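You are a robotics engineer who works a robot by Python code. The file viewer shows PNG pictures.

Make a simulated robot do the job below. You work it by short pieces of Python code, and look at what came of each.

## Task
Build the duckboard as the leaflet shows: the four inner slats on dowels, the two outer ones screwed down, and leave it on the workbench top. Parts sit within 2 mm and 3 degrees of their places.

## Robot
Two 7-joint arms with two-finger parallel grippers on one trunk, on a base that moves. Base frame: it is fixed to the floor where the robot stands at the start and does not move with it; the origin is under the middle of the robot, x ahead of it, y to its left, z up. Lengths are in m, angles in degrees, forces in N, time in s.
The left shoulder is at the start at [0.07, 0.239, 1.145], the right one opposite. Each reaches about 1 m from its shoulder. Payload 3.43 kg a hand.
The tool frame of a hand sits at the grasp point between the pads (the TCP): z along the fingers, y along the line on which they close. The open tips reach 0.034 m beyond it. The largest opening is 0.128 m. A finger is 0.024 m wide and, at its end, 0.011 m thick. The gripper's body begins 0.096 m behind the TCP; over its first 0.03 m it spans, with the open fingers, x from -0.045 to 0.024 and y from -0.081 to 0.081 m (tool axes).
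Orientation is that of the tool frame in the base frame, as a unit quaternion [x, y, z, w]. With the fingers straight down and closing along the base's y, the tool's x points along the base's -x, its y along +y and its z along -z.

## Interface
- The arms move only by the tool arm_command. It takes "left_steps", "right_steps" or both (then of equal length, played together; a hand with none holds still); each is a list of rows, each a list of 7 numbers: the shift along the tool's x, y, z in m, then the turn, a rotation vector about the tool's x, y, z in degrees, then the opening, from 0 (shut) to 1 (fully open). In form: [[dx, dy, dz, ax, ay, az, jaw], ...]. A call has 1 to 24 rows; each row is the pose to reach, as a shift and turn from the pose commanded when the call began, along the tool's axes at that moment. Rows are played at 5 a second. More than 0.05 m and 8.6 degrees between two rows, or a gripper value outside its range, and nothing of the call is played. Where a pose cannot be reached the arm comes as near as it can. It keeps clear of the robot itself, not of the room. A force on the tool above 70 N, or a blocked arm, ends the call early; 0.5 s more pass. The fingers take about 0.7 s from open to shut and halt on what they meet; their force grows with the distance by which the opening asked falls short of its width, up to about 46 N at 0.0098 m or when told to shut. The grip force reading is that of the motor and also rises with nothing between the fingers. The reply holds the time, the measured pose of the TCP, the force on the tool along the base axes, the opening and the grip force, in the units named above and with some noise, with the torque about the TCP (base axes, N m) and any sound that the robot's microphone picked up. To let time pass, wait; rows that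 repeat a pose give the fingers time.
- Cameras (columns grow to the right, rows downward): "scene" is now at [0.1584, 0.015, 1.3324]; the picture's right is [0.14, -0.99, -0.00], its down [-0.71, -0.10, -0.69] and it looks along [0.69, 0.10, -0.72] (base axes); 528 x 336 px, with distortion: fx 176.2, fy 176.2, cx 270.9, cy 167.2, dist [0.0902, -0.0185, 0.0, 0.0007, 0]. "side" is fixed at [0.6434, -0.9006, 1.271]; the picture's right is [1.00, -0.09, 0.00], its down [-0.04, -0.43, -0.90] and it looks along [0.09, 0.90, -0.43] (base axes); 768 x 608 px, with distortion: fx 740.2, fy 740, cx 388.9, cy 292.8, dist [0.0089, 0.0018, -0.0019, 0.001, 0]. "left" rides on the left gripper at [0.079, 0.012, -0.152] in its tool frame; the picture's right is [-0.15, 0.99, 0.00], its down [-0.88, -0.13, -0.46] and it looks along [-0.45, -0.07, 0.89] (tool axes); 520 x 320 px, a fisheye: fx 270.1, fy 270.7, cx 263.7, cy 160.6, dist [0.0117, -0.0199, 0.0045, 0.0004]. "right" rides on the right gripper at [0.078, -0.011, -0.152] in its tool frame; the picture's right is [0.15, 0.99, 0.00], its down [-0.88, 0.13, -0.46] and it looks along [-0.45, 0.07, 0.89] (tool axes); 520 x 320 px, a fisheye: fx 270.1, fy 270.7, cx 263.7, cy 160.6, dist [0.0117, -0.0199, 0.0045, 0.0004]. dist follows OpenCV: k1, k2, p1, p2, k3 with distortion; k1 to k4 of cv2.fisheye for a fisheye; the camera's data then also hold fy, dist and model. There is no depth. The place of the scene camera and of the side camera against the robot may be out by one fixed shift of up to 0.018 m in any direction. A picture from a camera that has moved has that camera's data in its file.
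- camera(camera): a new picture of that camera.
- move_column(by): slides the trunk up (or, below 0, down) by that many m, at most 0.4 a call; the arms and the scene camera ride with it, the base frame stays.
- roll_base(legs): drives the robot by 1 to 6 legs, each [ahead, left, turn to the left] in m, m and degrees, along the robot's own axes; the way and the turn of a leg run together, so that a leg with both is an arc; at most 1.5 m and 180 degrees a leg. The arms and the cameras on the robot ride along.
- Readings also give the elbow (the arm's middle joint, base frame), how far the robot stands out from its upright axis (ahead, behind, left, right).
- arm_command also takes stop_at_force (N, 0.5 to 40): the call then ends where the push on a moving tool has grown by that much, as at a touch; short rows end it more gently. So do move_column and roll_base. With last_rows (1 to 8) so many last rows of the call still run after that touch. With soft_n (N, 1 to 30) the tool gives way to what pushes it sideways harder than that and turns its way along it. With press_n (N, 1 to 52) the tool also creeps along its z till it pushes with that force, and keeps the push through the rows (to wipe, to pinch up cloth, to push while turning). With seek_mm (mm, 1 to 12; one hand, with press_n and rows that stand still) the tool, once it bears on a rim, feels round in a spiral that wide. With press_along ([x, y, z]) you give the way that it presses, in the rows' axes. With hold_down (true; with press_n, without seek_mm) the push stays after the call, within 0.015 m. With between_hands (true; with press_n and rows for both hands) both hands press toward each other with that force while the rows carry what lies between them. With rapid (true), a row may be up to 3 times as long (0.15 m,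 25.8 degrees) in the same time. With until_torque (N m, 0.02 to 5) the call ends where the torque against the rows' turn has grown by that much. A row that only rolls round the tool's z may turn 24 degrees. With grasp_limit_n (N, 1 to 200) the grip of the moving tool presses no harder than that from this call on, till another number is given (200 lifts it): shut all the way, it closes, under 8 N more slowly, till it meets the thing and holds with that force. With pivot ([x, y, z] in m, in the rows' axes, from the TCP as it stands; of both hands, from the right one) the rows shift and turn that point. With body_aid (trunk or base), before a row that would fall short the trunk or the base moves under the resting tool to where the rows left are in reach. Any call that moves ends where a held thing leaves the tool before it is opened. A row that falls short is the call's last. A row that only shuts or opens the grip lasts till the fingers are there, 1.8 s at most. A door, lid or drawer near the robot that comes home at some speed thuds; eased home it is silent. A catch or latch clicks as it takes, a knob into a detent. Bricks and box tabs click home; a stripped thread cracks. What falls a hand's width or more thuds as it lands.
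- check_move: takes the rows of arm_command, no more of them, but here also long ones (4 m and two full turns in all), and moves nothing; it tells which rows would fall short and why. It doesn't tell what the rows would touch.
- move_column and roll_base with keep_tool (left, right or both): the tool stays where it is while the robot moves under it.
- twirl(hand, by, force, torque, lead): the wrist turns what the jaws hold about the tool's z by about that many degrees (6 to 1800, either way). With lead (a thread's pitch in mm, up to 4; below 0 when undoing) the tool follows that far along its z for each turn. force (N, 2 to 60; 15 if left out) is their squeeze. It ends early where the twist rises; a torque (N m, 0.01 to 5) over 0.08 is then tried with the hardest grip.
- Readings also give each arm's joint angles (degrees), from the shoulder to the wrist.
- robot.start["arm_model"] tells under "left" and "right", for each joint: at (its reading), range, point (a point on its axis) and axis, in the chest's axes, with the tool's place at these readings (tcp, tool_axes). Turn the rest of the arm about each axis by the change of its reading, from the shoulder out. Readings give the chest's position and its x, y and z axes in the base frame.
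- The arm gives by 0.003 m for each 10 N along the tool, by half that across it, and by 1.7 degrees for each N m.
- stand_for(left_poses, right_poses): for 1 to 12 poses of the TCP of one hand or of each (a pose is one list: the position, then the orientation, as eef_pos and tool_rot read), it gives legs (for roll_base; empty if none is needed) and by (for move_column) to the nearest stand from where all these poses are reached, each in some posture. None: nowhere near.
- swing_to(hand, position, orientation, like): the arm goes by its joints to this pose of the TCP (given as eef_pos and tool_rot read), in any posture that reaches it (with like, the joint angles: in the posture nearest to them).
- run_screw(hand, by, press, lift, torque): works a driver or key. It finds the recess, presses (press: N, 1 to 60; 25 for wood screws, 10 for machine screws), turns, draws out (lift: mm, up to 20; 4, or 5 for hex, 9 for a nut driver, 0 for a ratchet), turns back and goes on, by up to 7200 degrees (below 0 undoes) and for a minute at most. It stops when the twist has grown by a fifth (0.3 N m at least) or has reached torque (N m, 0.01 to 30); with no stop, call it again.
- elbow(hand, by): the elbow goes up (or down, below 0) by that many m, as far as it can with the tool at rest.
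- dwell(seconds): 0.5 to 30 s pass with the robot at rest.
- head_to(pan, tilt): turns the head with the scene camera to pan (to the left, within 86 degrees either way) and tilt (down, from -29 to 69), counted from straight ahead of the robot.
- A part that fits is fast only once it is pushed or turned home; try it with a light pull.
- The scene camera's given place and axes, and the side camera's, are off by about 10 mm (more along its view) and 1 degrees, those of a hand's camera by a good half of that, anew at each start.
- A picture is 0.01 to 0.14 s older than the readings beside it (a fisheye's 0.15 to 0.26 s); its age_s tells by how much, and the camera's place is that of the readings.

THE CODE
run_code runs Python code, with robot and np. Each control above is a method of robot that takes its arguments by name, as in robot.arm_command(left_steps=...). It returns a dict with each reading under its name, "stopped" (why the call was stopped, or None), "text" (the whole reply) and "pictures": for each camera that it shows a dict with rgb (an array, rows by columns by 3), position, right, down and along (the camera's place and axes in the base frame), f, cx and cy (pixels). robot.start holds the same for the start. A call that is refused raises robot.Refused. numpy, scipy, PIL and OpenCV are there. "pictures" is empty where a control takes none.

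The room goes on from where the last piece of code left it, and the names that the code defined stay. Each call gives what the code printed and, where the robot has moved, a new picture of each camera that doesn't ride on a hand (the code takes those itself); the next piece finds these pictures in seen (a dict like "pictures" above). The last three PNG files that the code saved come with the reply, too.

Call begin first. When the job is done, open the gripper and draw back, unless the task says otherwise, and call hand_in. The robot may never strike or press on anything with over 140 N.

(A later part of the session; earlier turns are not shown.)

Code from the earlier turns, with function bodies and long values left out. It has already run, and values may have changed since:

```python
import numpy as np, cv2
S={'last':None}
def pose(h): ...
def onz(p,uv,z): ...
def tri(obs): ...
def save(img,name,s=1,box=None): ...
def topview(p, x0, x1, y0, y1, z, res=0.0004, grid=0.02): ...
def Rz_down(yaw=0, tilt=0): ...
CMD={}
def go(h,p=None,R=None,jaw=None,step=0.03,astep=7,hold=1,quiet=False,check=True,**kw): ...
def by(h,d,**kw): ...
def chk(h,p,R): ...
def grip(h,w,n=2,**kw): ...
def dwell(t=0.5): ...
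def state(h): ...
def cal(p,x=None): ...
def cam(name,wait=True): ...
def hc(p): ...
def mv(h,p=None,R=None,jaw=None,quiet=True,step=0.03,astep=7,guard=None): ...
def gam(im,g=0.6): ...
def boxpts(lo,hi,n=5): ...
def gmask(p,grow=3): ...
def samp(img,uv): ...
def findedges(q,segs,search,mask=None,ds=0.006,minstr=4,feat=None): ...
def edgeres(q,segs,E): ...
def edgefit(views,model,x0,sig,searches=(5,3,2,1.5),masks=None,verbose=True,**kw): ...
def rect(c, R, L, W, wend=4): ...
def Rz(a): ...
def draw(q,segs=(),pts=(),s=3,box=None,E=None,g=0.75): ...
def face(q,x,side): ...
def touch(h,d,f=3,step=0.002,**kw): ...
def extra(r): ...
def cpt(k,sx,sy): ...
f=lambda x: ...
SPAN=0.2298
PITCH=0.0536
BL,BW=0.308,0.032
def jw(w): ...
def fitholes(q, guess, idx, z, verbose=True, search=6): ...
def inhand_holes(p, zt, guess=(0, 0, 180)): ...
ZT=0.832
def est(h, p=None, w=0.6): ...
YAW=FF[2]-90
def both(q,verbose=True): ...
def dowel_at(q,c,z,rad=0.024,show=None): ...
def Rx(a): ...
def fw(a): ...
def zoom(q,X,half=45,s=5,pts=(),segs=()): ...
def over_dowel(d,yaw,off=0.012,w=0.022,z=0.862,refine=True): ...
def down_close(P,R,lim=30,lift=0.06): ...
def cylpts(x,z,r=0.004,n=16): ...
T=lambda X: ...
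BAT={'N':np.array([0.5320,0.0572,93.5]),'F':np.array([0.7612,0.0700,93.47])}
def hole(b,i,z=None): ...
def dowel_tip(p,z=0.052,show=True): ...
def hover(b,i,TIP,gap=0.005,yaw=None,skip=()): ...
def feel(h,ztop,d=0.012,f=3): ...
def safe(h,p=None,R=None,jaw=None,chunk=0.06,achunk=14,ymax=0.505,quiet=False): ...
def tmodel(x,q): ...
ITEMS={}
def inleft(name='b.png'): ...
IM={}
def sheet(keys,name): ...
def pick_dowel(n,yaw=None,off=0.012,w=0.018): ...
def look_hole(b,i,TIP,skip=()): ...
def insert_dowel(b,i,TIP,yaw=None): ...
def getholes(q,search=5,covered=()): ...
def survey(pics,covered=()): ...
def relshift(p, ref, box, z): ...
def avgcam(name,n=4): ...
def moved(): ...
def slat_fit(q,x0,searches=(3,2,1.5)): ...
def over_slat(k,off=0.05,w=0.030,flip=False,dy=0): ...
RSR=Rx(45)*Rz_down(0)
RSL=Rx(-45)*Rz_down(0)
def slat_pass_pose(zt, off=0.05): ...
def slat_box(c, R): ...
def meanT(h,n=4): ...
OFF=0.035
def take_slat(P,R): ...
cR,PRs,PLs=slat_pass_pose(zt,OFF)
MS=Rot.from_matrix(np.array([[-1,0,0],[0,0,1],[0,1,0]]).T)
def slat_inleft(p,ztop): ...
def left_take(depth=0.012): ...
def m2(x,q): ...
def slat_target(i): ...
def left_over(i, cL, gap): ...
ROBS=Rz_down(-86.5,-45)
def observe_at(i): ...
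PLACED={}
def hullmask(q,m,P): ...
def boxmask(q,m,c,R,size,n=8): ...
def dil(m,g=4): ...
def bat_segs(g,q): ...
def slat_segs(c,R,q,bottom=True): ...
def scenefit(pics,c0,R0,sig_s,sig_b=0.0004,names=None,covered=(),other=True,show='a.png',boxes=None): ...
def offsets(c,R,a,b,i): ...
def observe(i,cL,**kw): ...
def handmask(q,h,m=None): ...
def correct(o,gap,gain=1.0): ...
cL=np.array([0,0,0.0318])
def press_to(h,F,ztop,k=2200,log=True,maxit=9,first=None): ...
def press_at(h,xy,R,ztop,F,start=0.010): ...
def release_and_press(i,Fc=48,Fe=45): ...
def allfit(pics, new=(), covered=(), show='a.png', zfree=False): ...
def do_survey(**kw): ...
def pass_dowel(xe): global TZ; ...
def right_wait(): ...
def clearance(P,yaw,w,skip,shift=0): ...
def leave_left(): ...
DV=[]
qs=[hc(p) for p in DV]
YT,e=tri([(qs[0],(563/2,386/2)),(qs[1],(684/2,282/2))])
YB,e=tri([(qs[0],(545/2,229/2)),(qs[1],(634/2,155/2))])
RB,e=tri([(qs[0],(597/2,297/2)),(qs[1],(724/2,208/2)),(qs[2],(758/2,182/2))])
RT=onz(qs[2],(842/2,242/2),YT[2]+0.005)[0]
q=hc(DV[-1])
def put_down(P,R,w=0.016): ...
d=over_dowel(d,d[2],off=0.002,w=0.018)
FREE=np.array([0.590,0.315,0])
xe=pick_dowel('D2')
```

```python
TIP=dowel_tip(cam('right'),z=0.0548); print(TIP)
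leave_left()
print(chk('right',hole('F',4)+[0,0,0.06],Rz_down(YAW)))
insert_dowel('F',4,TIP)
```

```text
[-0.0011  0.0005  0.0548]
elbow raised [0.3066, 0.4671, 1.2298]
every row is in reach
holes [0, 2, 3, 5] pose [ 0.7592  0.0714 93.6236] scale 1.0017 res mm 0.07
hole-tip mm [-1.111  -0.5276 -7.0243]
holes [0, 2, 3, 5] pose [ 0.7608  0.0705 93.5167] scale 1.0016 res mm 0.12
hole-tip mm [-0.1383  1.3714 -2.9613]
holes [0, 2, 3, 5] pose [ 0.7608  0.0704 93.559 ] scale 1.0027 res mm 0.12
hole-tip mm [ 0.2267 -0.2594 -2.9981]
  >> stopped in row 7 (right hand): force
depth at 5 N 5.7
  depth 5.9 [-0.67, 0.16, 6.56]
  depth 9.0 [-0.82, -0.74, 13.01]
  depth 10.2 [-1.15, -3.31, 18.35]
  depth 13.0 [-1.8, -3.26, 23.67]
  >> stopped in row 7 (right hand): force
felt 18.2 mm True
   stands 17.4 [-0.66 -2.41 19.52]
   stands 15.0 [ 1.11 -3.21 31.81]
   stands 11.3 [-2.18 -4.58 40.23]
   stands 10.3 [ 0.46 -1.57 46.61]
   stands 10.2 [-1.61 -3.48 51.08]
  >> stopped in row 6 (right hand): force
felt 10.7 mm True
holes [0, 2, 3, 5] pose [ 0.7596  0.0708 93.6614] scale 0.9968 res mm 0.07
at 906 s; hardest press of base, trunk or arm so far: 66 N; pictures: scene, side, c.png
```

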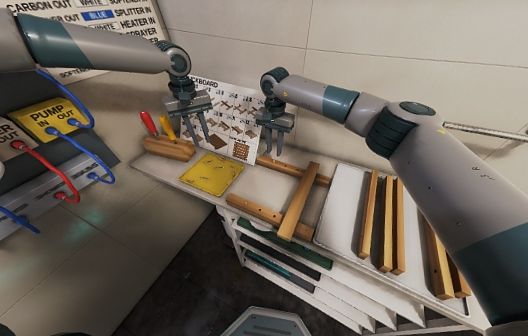

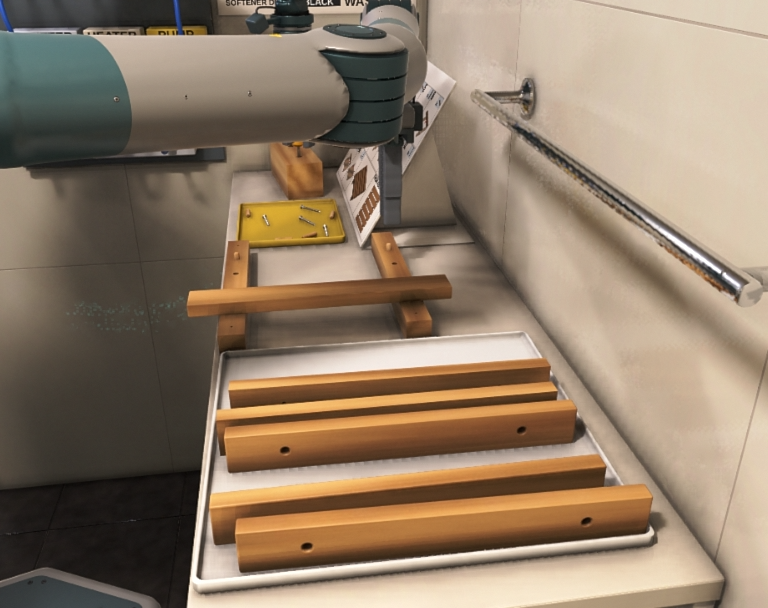

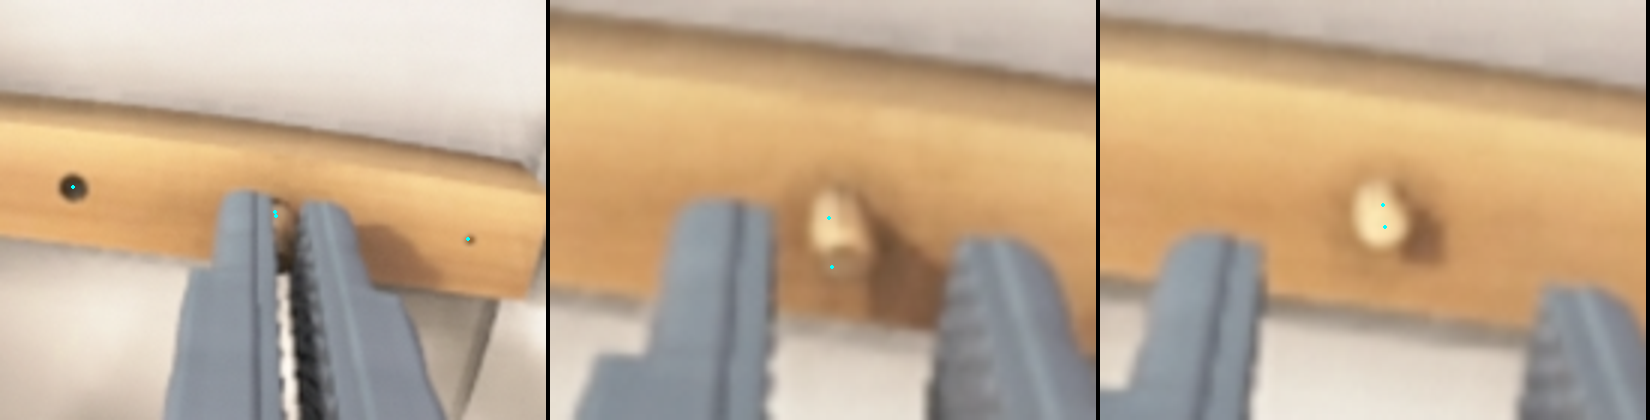

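```python
mv('right',[0.70,0.10,0.97])
cs=do_survey()
print([round(np.linalg.norm(hole('N',i)-hole('F',i))*1000,2) for i in range(6)])
```

```text
holes [5, 7, 5] N [ 0.5314  0.056  92.925 ] F [ 0.7598  0.07   93.63  ] span 228.85 shear 0.90 dyaw 0.70 med 0.22
 slat 1 batten hole minus slat hole, mm: near [ 0.04 -0.1   0.  ] far [0.06 0.21 0.  ] roll 0.00
[np.float64(230.5), np.float64(229.84), np.float64(229.18), np.float64(228.52), np.float64(227.86), np.float64(227.2)]
at 916 s; hardest press of base, trunk or arm so far: 66 N; pictures: scene, side, a.png
```

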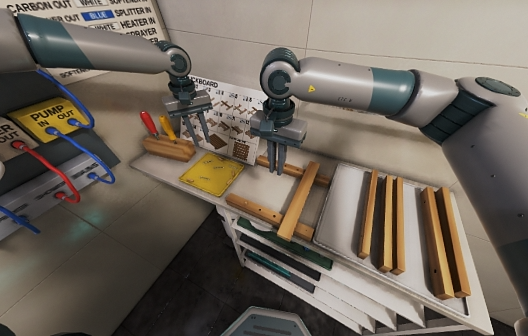

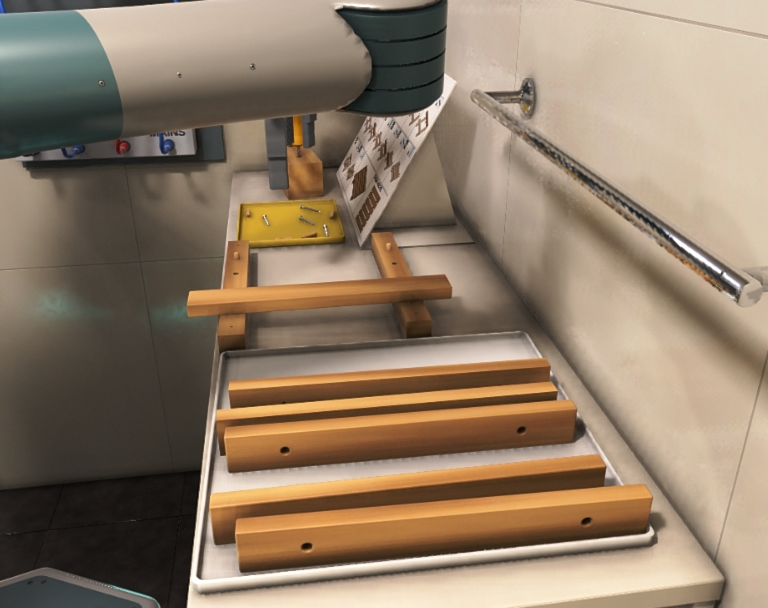

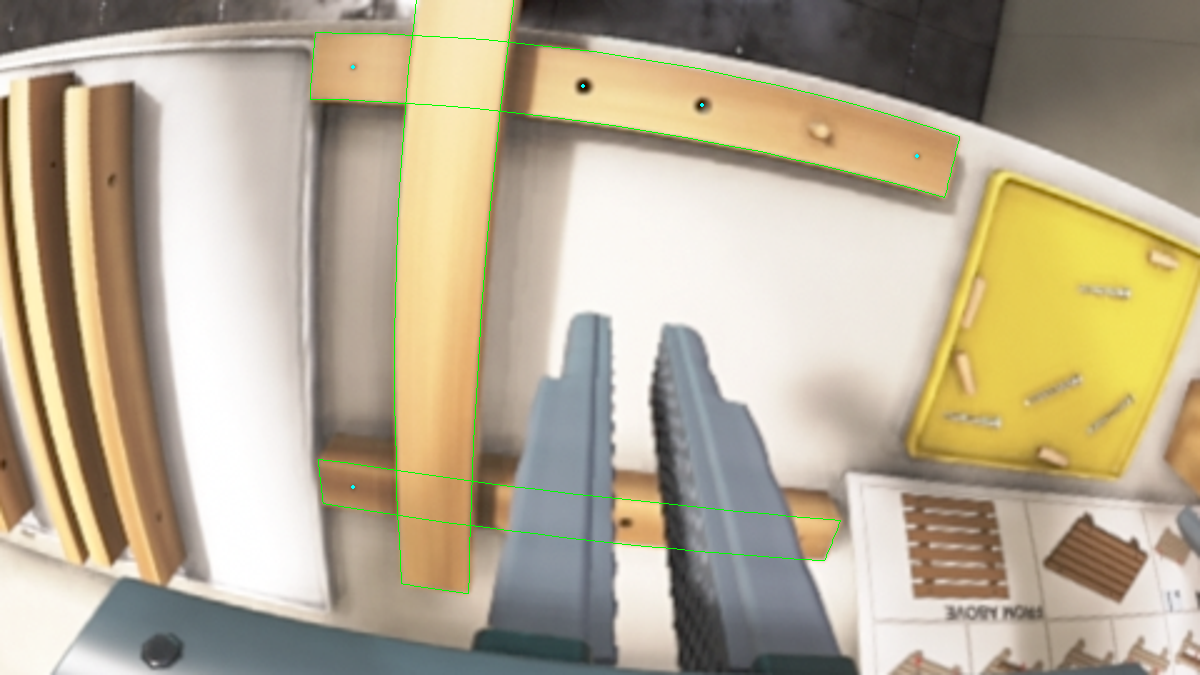

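```python
def sidepic(n=4):
    p=avgcam('side',n); return cal(p)
piv=hole('N',1); a0=BAT['N'][2]
def edgeN(q,x0=0):
    def model(x,q):
        R=Rz(a0); o=piv+R.apply([0,BW/2+x[0],0]); return [(o+R.apply([0.125,0,0]),o+R.apply([0.23,0,0]))]
    x,sd_,Es=edgefit([q],model,[x0],[.003],searches=(3,2,1.5),verbose=False,ds=0.003); return x[0],model(x,q),Es[0]
Rp=Rz_down(YAW); Pp=hole('N',4)+fw(YAW+90)*0.025+fw(YAW)*(0.016+0.012+0.006); Pp[2]=ZT+0.034-0.018
mv('right',Pp+[0,0,0.06],Rp,jaw=0); est('right')
r=go('right',Pp,Rp,step=0.006,stop_at_force=3,check=False); assert not r['stopped']
q=sidepic(); e0,sg,E=edgeN(q); print(e0,len(E))
save(draw(q,sg,s=8,box=(190,215,290,300),E=E),'a.png')
want=np.radians(0.58)*0.1775; m=0; print(want)
for k in range(14):
    st=0.003 if k==0 else (0.001 if m<0.0003 else 0.0006)
    r=by('right',-fw(YAW)*st,check=False,quiet=True,hold=2,step=0.001)
    q=sidepic(3); m=edgeN(q,e0+m)[0]-e0; print(k,'moved %.2f'%(m*1000),r['right_mean force'])
    if m>want-0.0004: break
by('right',fw(YAW)*0.006,check=False,quiet=True); by('right',[0,0,0.08],check=False,quiet=True)
print('moved %.2f'%((edgeN(sidepic(),e0+m)[0]-e0)*1000))
BAT['N']=np.array([*(piv+Rz(a0+np.degrees(m/0.1775)).apply([1.5*PITCH,0,0]))[:2],a0+np.degrees(m/0.1775)])
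cs=do_survey(show='b.png')
print([round(np.linalg.norm(hole('N',i)-hole('F',i))*1000,2) for i in range(6)])
```

```text
right t=921.3 pos [0.5574 0.1631 0.8487] F [-0.2, 0.9, -0.5] T [-0.02, -0.02, -0.01] w 0.0 g 35.5 stopped: None
-0.0008413211655034538 35
0.001796816464928162
0 moved -0.01 [-0.19, 0.03, 0.08]
1 moved -0.01 [0.02, -0.45, -0.1]
2 moved -0.01 [0.1, 0.0, 0.04]
3 moved -0.00 [0.2, 0.16, -0.12]
4 moved 0.80 [0.93, 0.02, 0.17]
5 moved 1.06 [0.81, 0.51, 0.25]
6 moved 1.07 [0.81, 0.2, -0.15]
7 moved 3.54 [0.77, -0.3, 0.26]
moved 3.53
holes [5, 7, 5] N [ 0.5301  0.0561 93.7424] F [ 0.7595  0.0703 93.7307] span 229.86 shear -0.71 dyaw -0.01 med 0.19
 slat 1 batten hole minus slat hole, mm: near [ 0.09 -0.14  0.  ] far [0.11 0.25 0.  ] roll 0.00
[np.float64(229.84), np.float64(229.85), np.float64(229.86), np.float64(229.87), np.float64(229.88), np.float64(229.89)]
at 943 s; hardest press of base, trunk or arm so far: 66 N; pictures: scene, side, a.png, b.png
```

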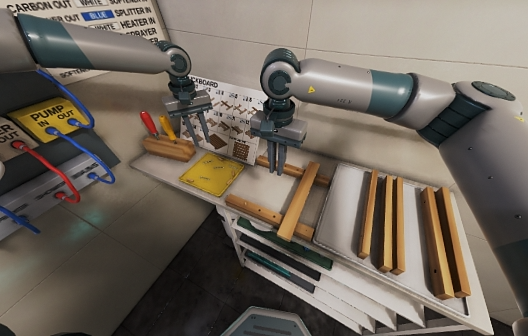

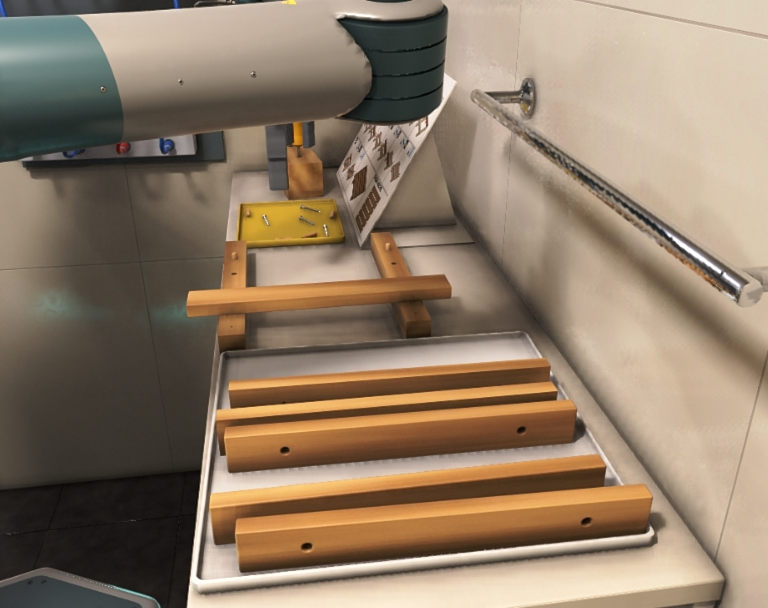

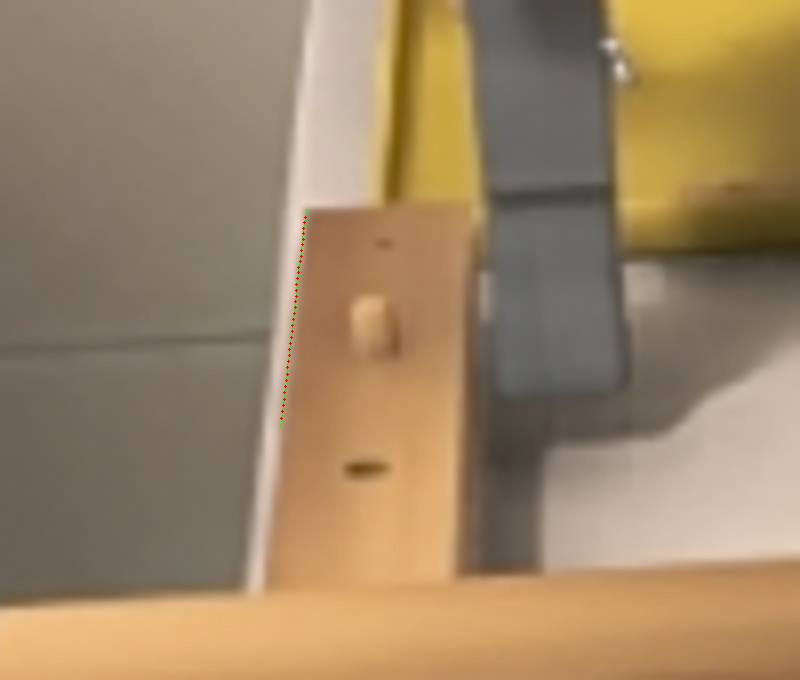

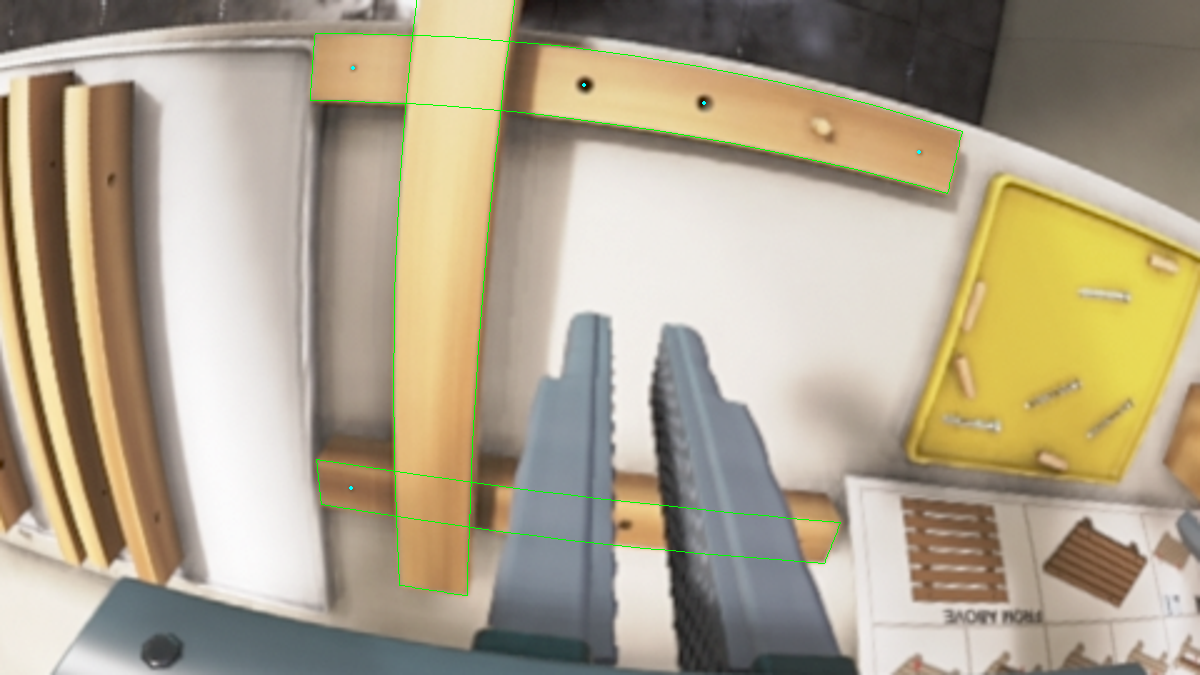

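```python
YAW=3.65
def slat_to_left(zt,depth,off=OFF):
    global cR,cL
    cR,PRs,PLs=slat_pass_pose(zt,off)
    mv('right',[0.715,-0.16,0.915],Rz_down(0),step=0.012,astep=3)
    mv('right',PRs,RSR,step=0.012,astep=4)
    assert S['last']['right_width']>0.015
    mv('left',[0.63,0.20,1.02],Rz_down(0),jaw=jw(0.06))
    mv('left',[0.63,0.05,1.02],Rz_down(0))
    mv('left',PLs-RSL.apply([0,0,0.04]),RSL)
    pl=cam('left'); pr=cam('right'); ql=est('left',pl); qr=est('right',pr)
    Rs=qr['R']*MS; cs=qr['P']+qr['R'].apply(cR)
    IM['a']=draw(ql,slat_box(cs,Rs),s=1.5,box=(100,0,420,240))
    cL=left_take(depth)
    pr=cam('right'); qr=hc(pr); ql=hc(cam('left'))
    cs=ql['P']+ql['R'].apply(cL); Rs=ql['R']*Rz_down(0).inv()
    IM['b']=draw(qr,slat_box(cs,Rs),s=3,box=(200,20,440,140)); sheet(['a','b'],'b.png')
    return cL
mv('right',[0.70,-0.2,0.97],Rz_down(2))
P,R=over_slat(6,off=OFF)
zt=take_slat(P,R)
cL=slat_to_left(zt,0.009)
```

```text
edgefit n 63 med px 0.38
slat [ 0.7465 -0.4356  1.3758] [0.002  0.0001 0.0668]
hand [ 0.7814 -0.4326  0.8928]
right t=953.5 pos [ 0.7829 -0.4361  0.8524] F [0.2, 0.6, -0.3] T [0.01, 0.03, 0.01] w 0.0309 g 0.0 stopped: None
right t=955.1 pos [ 0.782  -0.4355  0.8512] F [0.1, 0.3, 0.6] T [0.06, -0.27, 0.07] w 0.0176 g 46.2 stopped: None
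load [-0.08, 0.15, -2.03] [0.0, -0.08, 0.0] 0.0176
load [-0.16, -0.01, -1.7] [0.02, -0.05, -0.02] 0.0176
load [-0.18, 0.09, -1.63] [-0.02, -0.05, 0.0] 0.0176
in left: y -1.42 mm yaw -0.31 width 40.43
left t=986.5 pos [ 0.6654 -0.108   0.9194] F [-0.2, -0.4, 2.0] T [-0.08, -0.05, -0.04] w 0.0415 g 45.5 stopped: None
right [-0.2, 0.6, -3.7] [-0.05, -0.05, 0.04]
centre in left [0.0001 0.002  0.0347]
right t=989.2 pos [ 0.6991 -0.1495  0.9137] F [-0.5, 0.4, -0.4] T [-0.02, -0.01, 0.01] w 0.0336 g 0.1 stopped: None
right t=991.7 pos [ 0.6996 -0.185   0.948 ] F [0.0, 0.5, 0.3] T [0.02, 0.01, 0.04] w 0.0336 g 0.0 stopped: None
0.0415 [-0.14, -0.15, 0.29]
at 993 s; hardest press of base, trunk or arm so far: 66 N; pictures: scene, side, a.png, b.png
```

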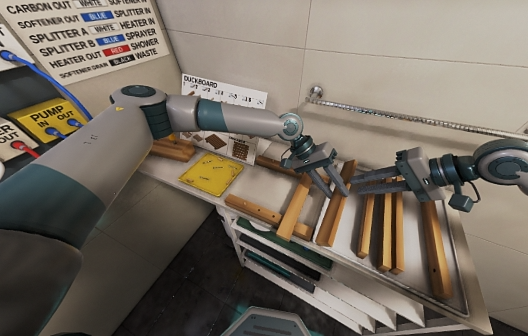

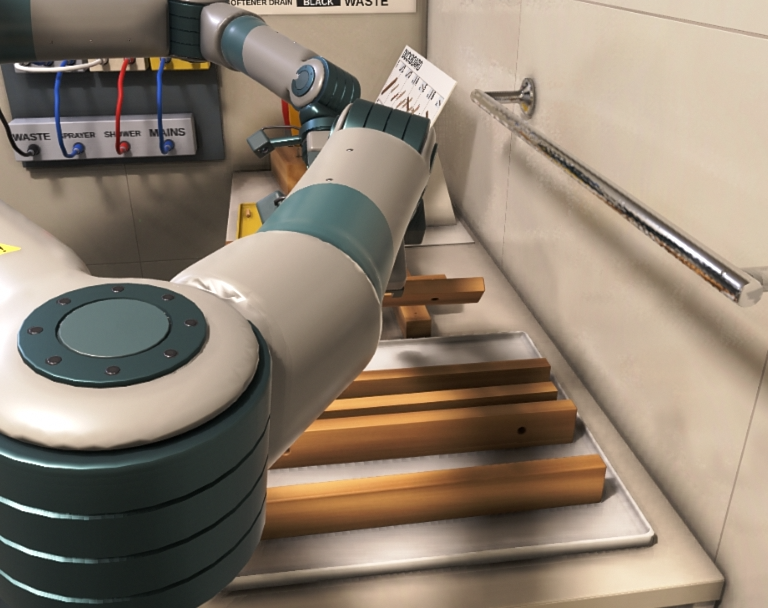

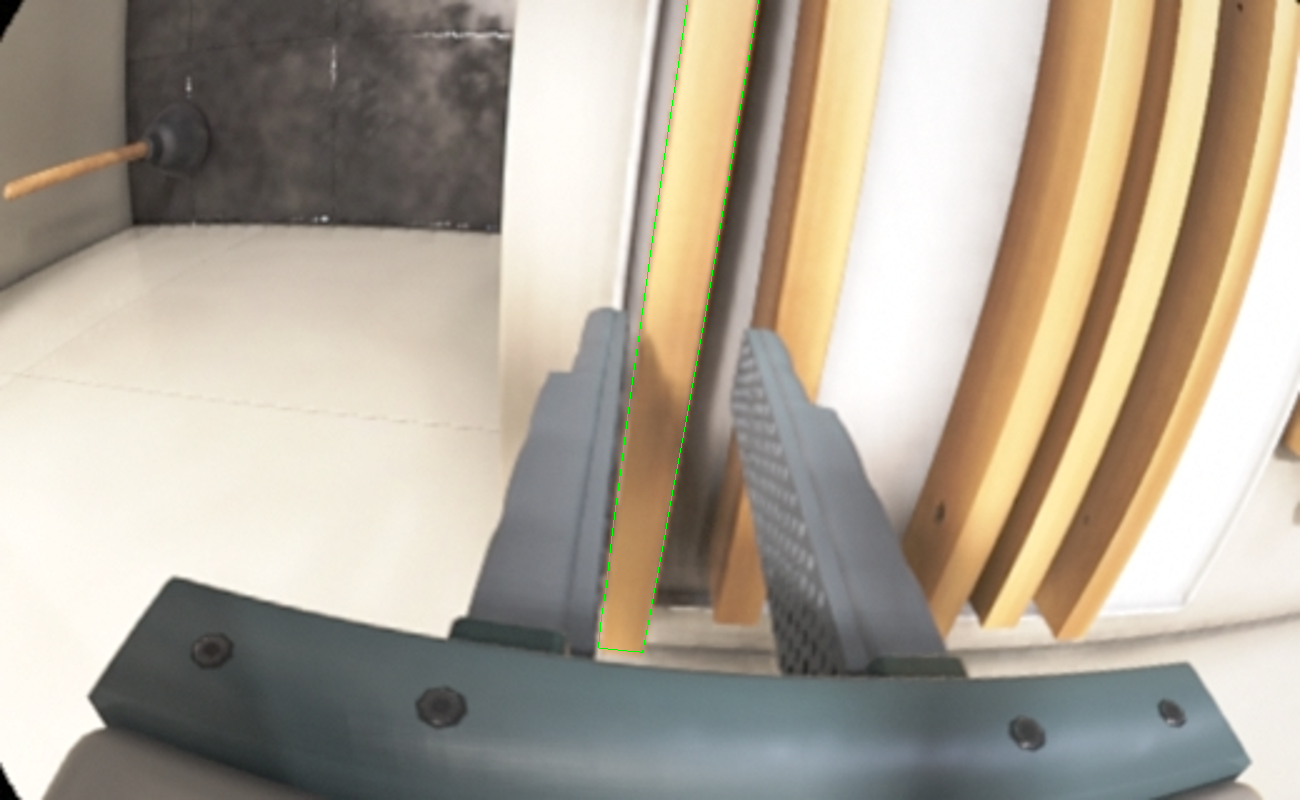

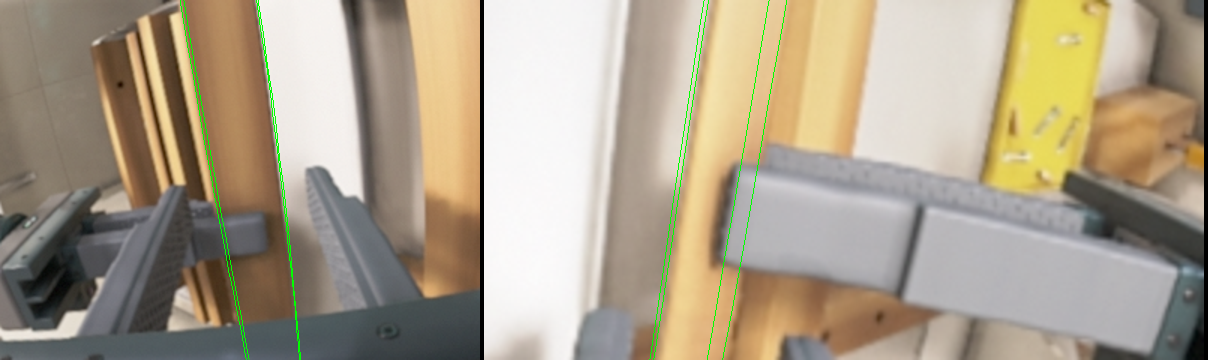

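```python
def observe(i,cL_,**kw):
    global cL
    pr=avgcam('right',3); pl=avgcam('left',3); ql=hc(pl)
    c0=ql['P']+ql['R'].apply(cL_); R0=ql['R']*Rz_down(0).inv()
    c,R,a,b,cs=scenefit([pr,pl],c0,R0,[.002,.001,.001,.005,.01,.006],sig_b=0.0002,**kw)
    cl=cs[1]['R'].inv().apply(c-cs[1]['P']); print('centre in left',cl); cL=cl
    return offsets(c,R,a,b,i),c,R,a,b
def bring_slat(i,gap=0.015):
    global cL
    cL=np.array([cL[0],0,cL[2]])
    mv('right',[0.68,-0.27,1.0],Rz_down(0),jaw=0)
    P,R=left_over(i,cL,gap)
    mv('left',[0.655,-0.06,0.935],R,step=0.012,astep=4,guard=False)
    mv('left',[P[0],P[1],0.925],R,step=0.015,guard=False)
    mv('left',P,R,step=0.006,guard=False); state('left')
    mv('right',[0.66,-0.26,1.0],Rz_down(-86.5,0)); mv('right',observe_at(i)+[0,-0.04,0],ROBS); mv('right',observe_at(i),ROBS)
def align(i,gap=0.0118,n=5):
    for k in range(n):
        o,c,Rs,a,b=observe(i,cL)
        if k and np.abs(o[:,1]).max()<0.0007 and abs(o[:,0].mean())<0.0006 and o[:,2].mean()>-gap-0.002: break
        correct(o,gap,gain=0.85 if k==0 else 0.7)
    return o
bring_slat(4)
o=align(4)
```

```text
left elbow [0.4294, 0.3616, 1.2793] q [107.9, 22.1, -122.1, 104.0, 101.4, -62.1, 56.3] chest [0.1402, -0.1549, 1.1702] base [0.1345, -0.1576, 21.5]
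fit: pts [(157, 121, 6), (38, 35, 2)] med 0.51 sd [0.34 0.22 0.24]
centre in left [-0.0002 -0.0001  0.0364]
batten hole minus slat hole, mm: near [ -0.99  -0.93 -13.56] far [ -1.34  -0.32 -14.03] roll 0.16
correct [ -1.16  -0.63 -13.8 ] yaw 0.16 pitch -0.12
fit: pts [(157, 117, 6), (38, 35, 2)] med 0.47 sd [0.34 0.22 0.25]
centre in left [ 0.0004 -0.0001  0.0366]
batten hole minus slat hole, mm: near [  0.51  -0.77 -10.71] far [  0.03  -0.1  -11.8 ] roll 0.40
correct [  0.27  -0.43 -11.26] yaw 0.18 pitch -0.27
fit: pts [(157, 118, 6), (38, 35, 2)] med 0.48 sd [0.34 0.22 0.25]
centre in left [ 0.0005 -0.0002  0.0368]
batten hole minus slat hole, mm: near [  0.23  -0.23 -11.31] far [ -0.2    0.56 -12.54] roll 0.34
at 1014 s; hardest press of base, trunk or arm so far: 66 N; pictures: scene, side, a.png
```

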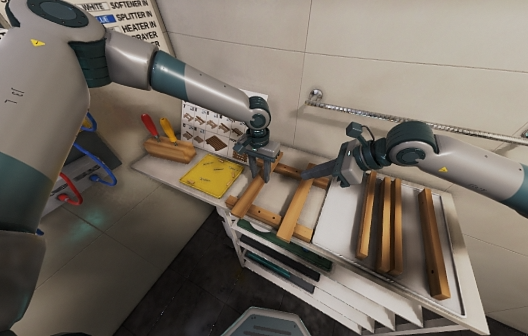

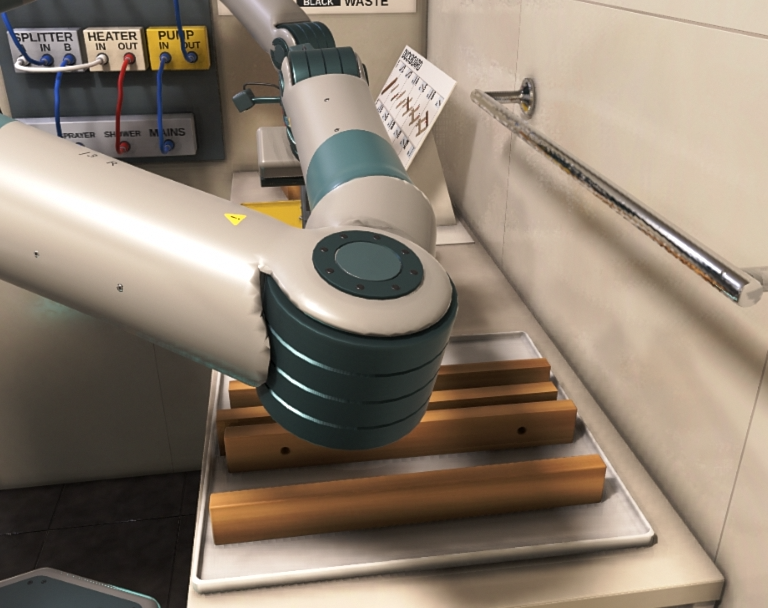

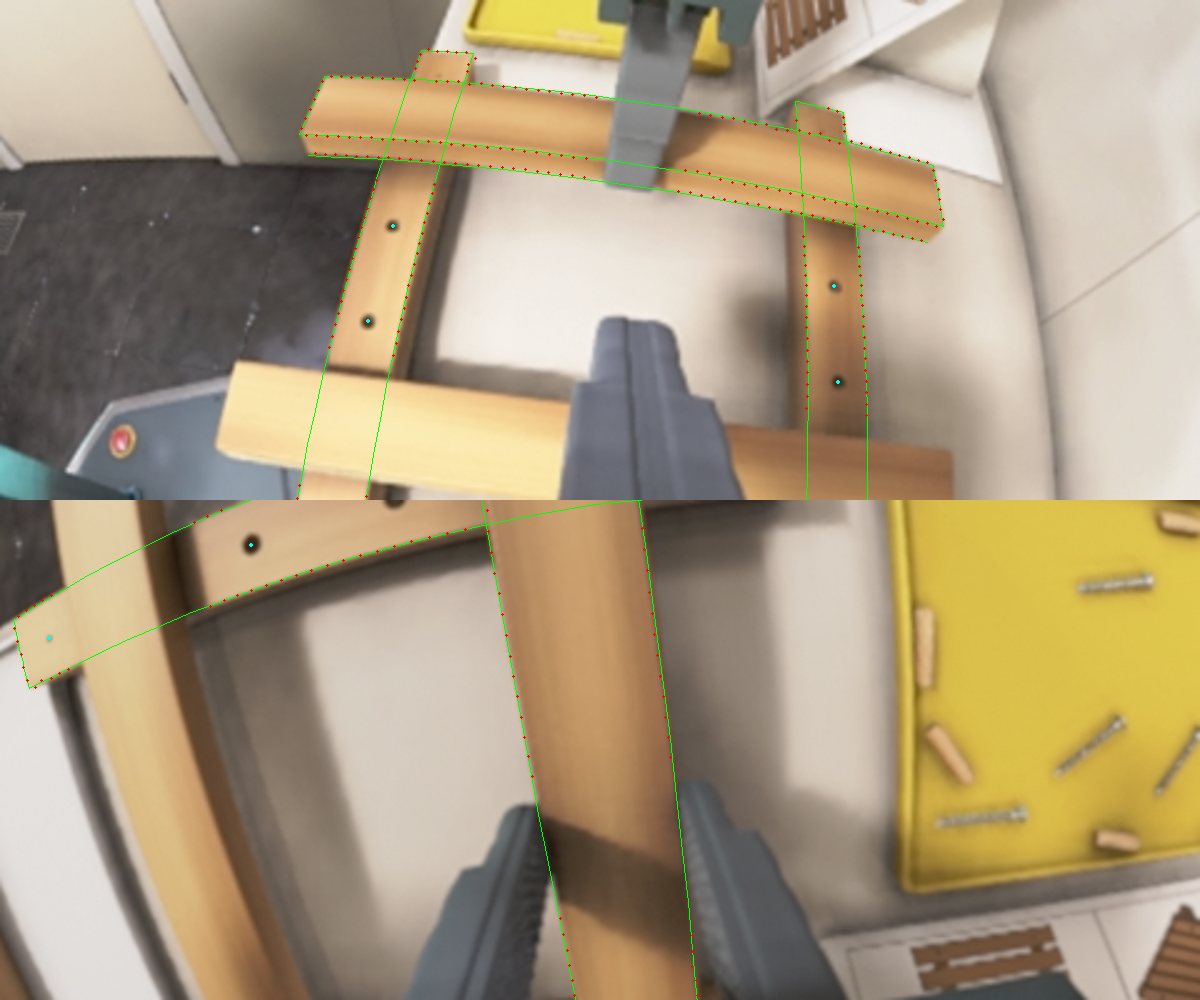

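```python
def seat(i,n=4,goal=0.0068):
    for k in range(n):
        r=touch('left',[0,0,-0.008 if k==0 else -0.004],f=5,step=0.001)
        o,c,Rs,a,b=observe(i,cL)
        if (-o[:,2]).max()<goal: return True,c,Rs
        j=(-o[:,2]).argmax(); e=o[j,:2]
        P,R=CMD['left']
        if -o[1-j,2]<0.0075:
            dy=e@fw(YAW+90)[:2]; dx=e@fw(YAW)[:2]
            go('left',P+fw(YAW)*dx*0.6+fw(YAW+90)*dy*0.4,Rz(np.degrees(dy*0.8/SPAN)*(1 if j else -1))*R,check=False,quiet=True,hold=2)
        else: correct(o,-o[:,2].mean(),gain=0.7)
    return False,c,Rs
ok,c,Rs=seat(4); print(ok)
```

```text
>> stopped in row 8 (left hand): force
fit: pts [(155, 119, 7), (38, 33, 2)] med 0.52 sd [0.34 0.22 0.25]
centre in left [ 0.0003 -0.0001  0.0365]
batten hole minus slat hole, mm: near [ 0.28 -0.17 -5.77] far [-0.02 -0.17 -6.24] roll 0.21
True
at 1018 s; hardest press of base, trunk or arm so far: 66 N; pictures: scene, side, a.png
```

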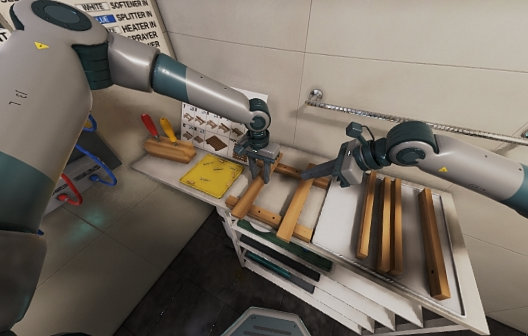

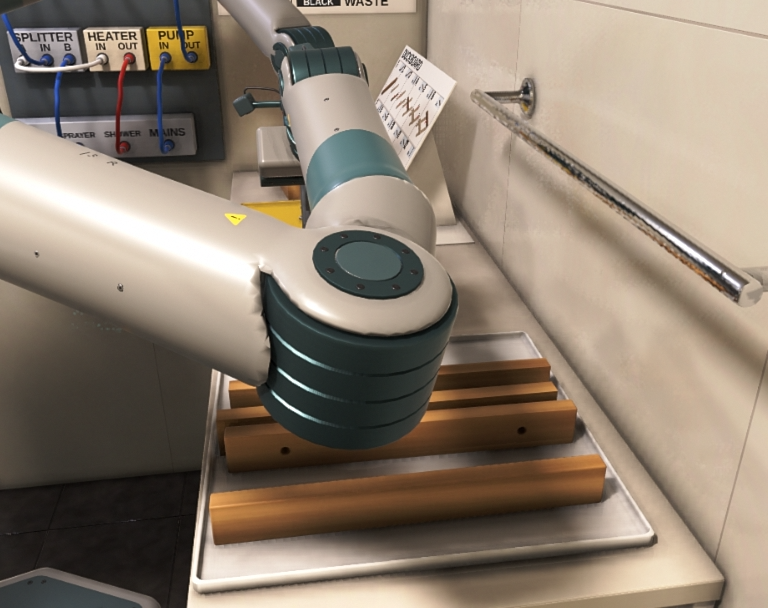

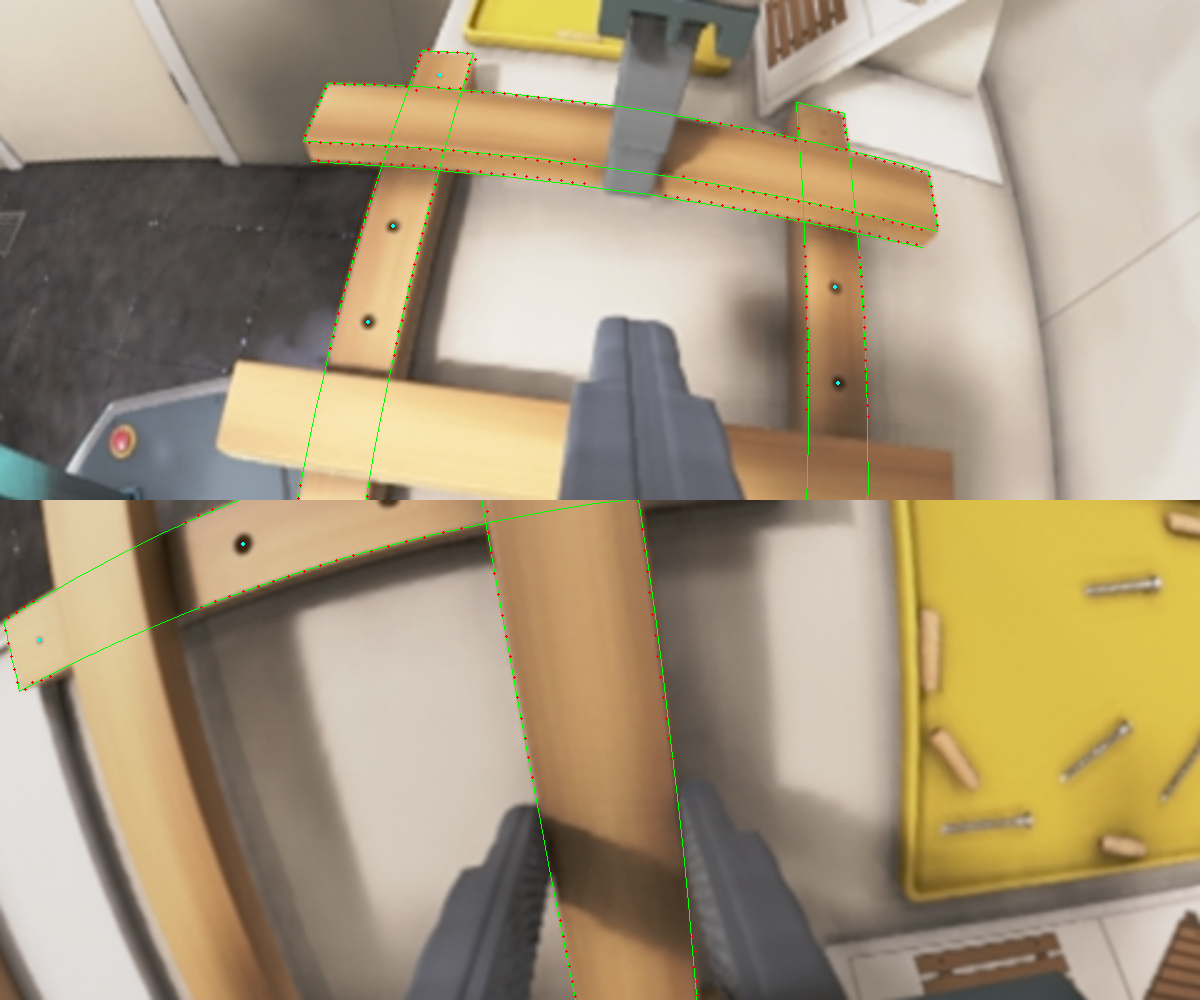

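```python
def finish_slat(i,c,Rs):
    release_and_press(i)
    PLACED[i]=np.r_[c[:2],Rs.as_euler('xyz',degrees=True)[2]]
    mv('left',[0.66,0.16,0.97],Rz_down(3)); mv('left',[0.61,0.36,0.97],Rz_down(30,0))
    P=CMD['right'][0]; mv('right',[0.65,P[1],1.0],Rz_down(-86.5,0))
    return do_survey()
cs=finish_slat(4,c,Rs)
```

```text
>> stopped in row 4 (left hand): force
felt 6.9 mm True
   stands 4.2 [-4.56 -0.62 16.19]
   stands 0.6 [-4.65 -0.07 30.83]
   stands -0.7 [-2.39  0.59 42.72]
   stands -0.8 [-4.72  2.43 47.4 ]
N
  >> stopped in row 6 (left hand): force
felt -0.4 mm True
   stands -0.2 [-3.95  0.59 24.84]
   stands -0.3 [-3.84  4.93 45.43]
F
  >> stopped in row 6 (left hand): force
felt -0.1 mm True
   stands -0.4 [-3.96  0.85 19.99]
   stands -0.5 [-4.75  3.68 40.66]
   stands -0.5 [-3.87  2.2  42.91]
   stands -0.5 [-2.96  0.45 43.75]
  >> stopped in row 4 (left hand): force
felt -0.1 mm True
  >> stopped in row 6 (left hand): force
felt 0.1 mm True
holes [5, 7, 5] N [ 0.5294  0.0559 93.5663] F [ 0.7588  0.0699 93.5114] span 229.78 shear -0.18 dyaw -0.05 med 0.29
 slat 1 batten hole minus slat hole, mm: near [ 0.09 -0.11  0.  ] far [-0.03  0.15  0.  ] roll 0.00
 slat 4 batten hole minus slat hole, mm: near [-0.16  0.43  0.  ] far [-0.09  0.2   0.  ] roll 0.00
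at 1085 s; hardest press of base, trunk or arm so far: 66 N; pictures: scene, side, a.png
```

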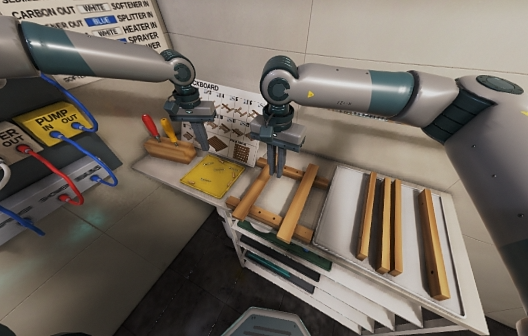

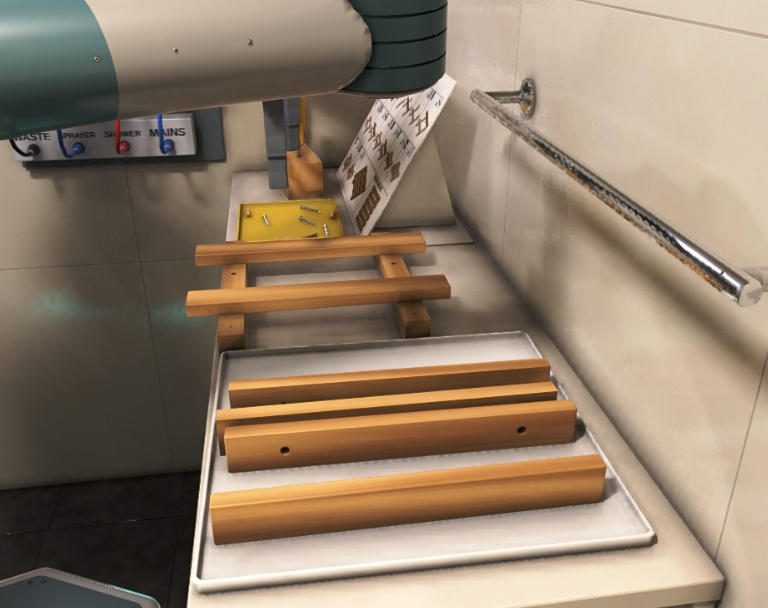

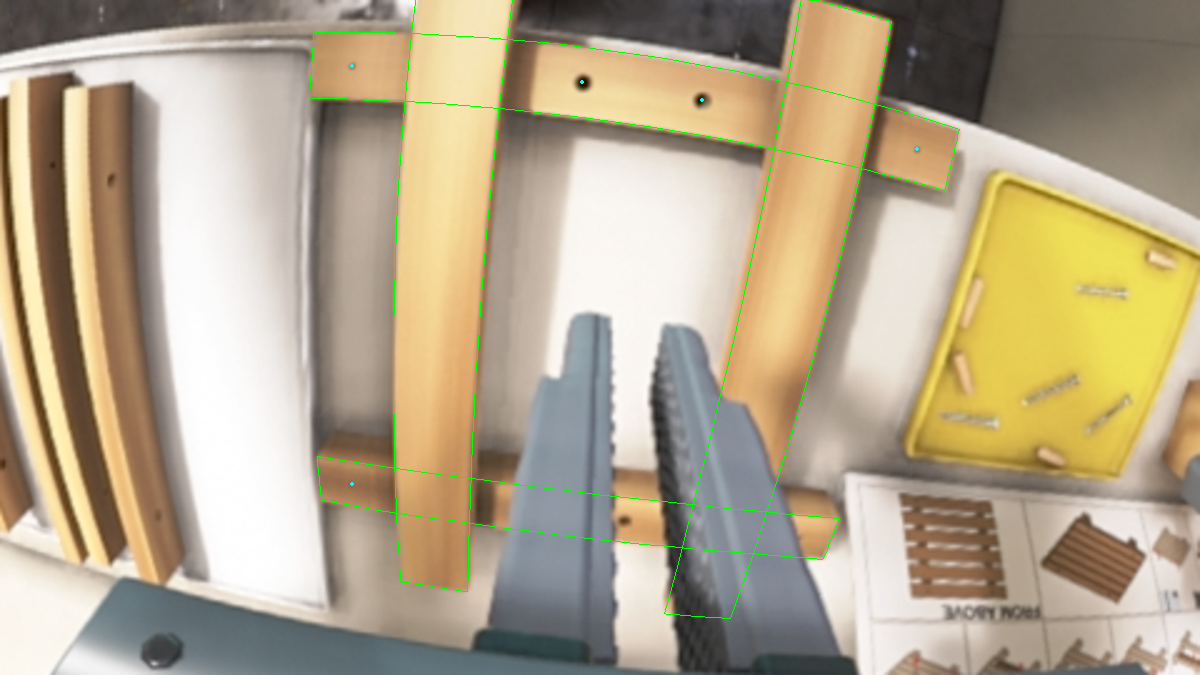

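```python
right_wait()
mv('left',[0.615,0.345,0.90],Rz_down(3,0),jaw=1); Y6=cam('left')
for n in ('D3','D6','D7','D8'):
    d,sz=dowel_at(hc(Y6),ITEMS[n][0][:2],0.810); print(n,d,ITEMS[n][0])
def options(n):
    d=ITEMS[n][0]; out=[]
    for da in (-12,-6,0,6,12):
        for off in np.arange(-0.011,0.0111,0.001):
            for sh in (-0.002,0,0.002):
                y=d[2]-90+da; P=np.r_[d[:2],0]+fw(y)*off+fw(y+90)*sh
                out.append((min(clearance(P,y,0.037,n))-abs(da)*0.05,'end',round(y),round(off,4),sh,clearance(P,y,0.037,n)))
        for off in np.arange(-0.018,0.0181,0.001):
            for sh in (-0.002,0,0.002):
                y=d[2]+da; P=np.r_[d[:2],0]+fw(y)*off+fw(y+90)*sh; w=0.014+abs(da)*0.0003
                out.append((min(clearance(P,y,w,n))-abs(da)*0.05,'side',round(y),round(off,4),sh,clearance(P,y,w,n)))
    for kind in('end','side'): print(n,[o for o in sorted(out,reverse=True) if o[1]==kind][:2])
for n in ('D3','D6','D7','D8'): options(n)
save(topview(hc(Y6),0.49,0.71,0.24,0.47,0.811,0.00025),'a.png')
```

```text
D3 [ 0.5226  0.4034 94.9399] [ 0.5224  0.4044 94.4203]
D6 [0.5914 0.2623 0.9416] [0.5904 0.2624 0.8317]
D7 [ 0.6328  0.2768 43.7282] [ 0.6316  0.2765 45.0316]
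D8 [ 0.6748  0.3781 80.8847] [ 0.6752  0.3788 80.4658]
D3 [(6.4, 'end', -2, np.float64(0.008), -0.002, (7.6, 6.7)), (6.4, 'end', -2, np.float64(0.007), 0, (6.7, 7.6))]
D3 [(-2.8, 'side', 94, np.float64(-0.015), -0.002, (-2.8, 3.0)), (-2.8, 'side', 94, np.float64(-0.016), -0.002, (-2.8, 2.8))]
D6 [(1.1, 'end', -89, np.float64(-0.011), -0.002, (1.7, 1.1)), (0.7, 'end', -89, np.float64(-0.01), -0.002, (0.7, 1.0))]
D6 [(-13.1, 'side', 1, np.float64(-0.016), 0.002, (-13.1, 33.6)), (-13.1, 'side', 1, np.float64(-0.017), 0.002, (-13.1, 34.6))]
D7 [(-2.1, 'end', -57, np.float64(-0.011), 0, (-0.4, -1.5)), (-2.2, 'end', -51, np.float64(-0.011), 0.002, (-1.9, -1.4))]
D7 [(-0.2, 'side', 45, np.float64(0.007), 0.002, (-0.2, 0.1)), (-0.7000000000000001, 'side', 39, np.float64(0.009), 0.002, (-0.4, 0.0))]
D8 [(-1.1, 'end', 2, np.float64(-0.01), 0.002, (-0.5, 0.2)), (-1.1, 'end', 2, np.float64(-0.01), 0, (-0.5, -0.2))]
D8 [(-13.6, 'side', 68, np.float64(-0.018), 0.002, (-13.0, 12.3)), (-13.7, 'side', 80, np.float64(-0.018), 0.002, (-13.7, 13.8))]
at 1091 s; hardest press of base, trunk or arm so far: 66 N; pictures: scene, side, a.png
```

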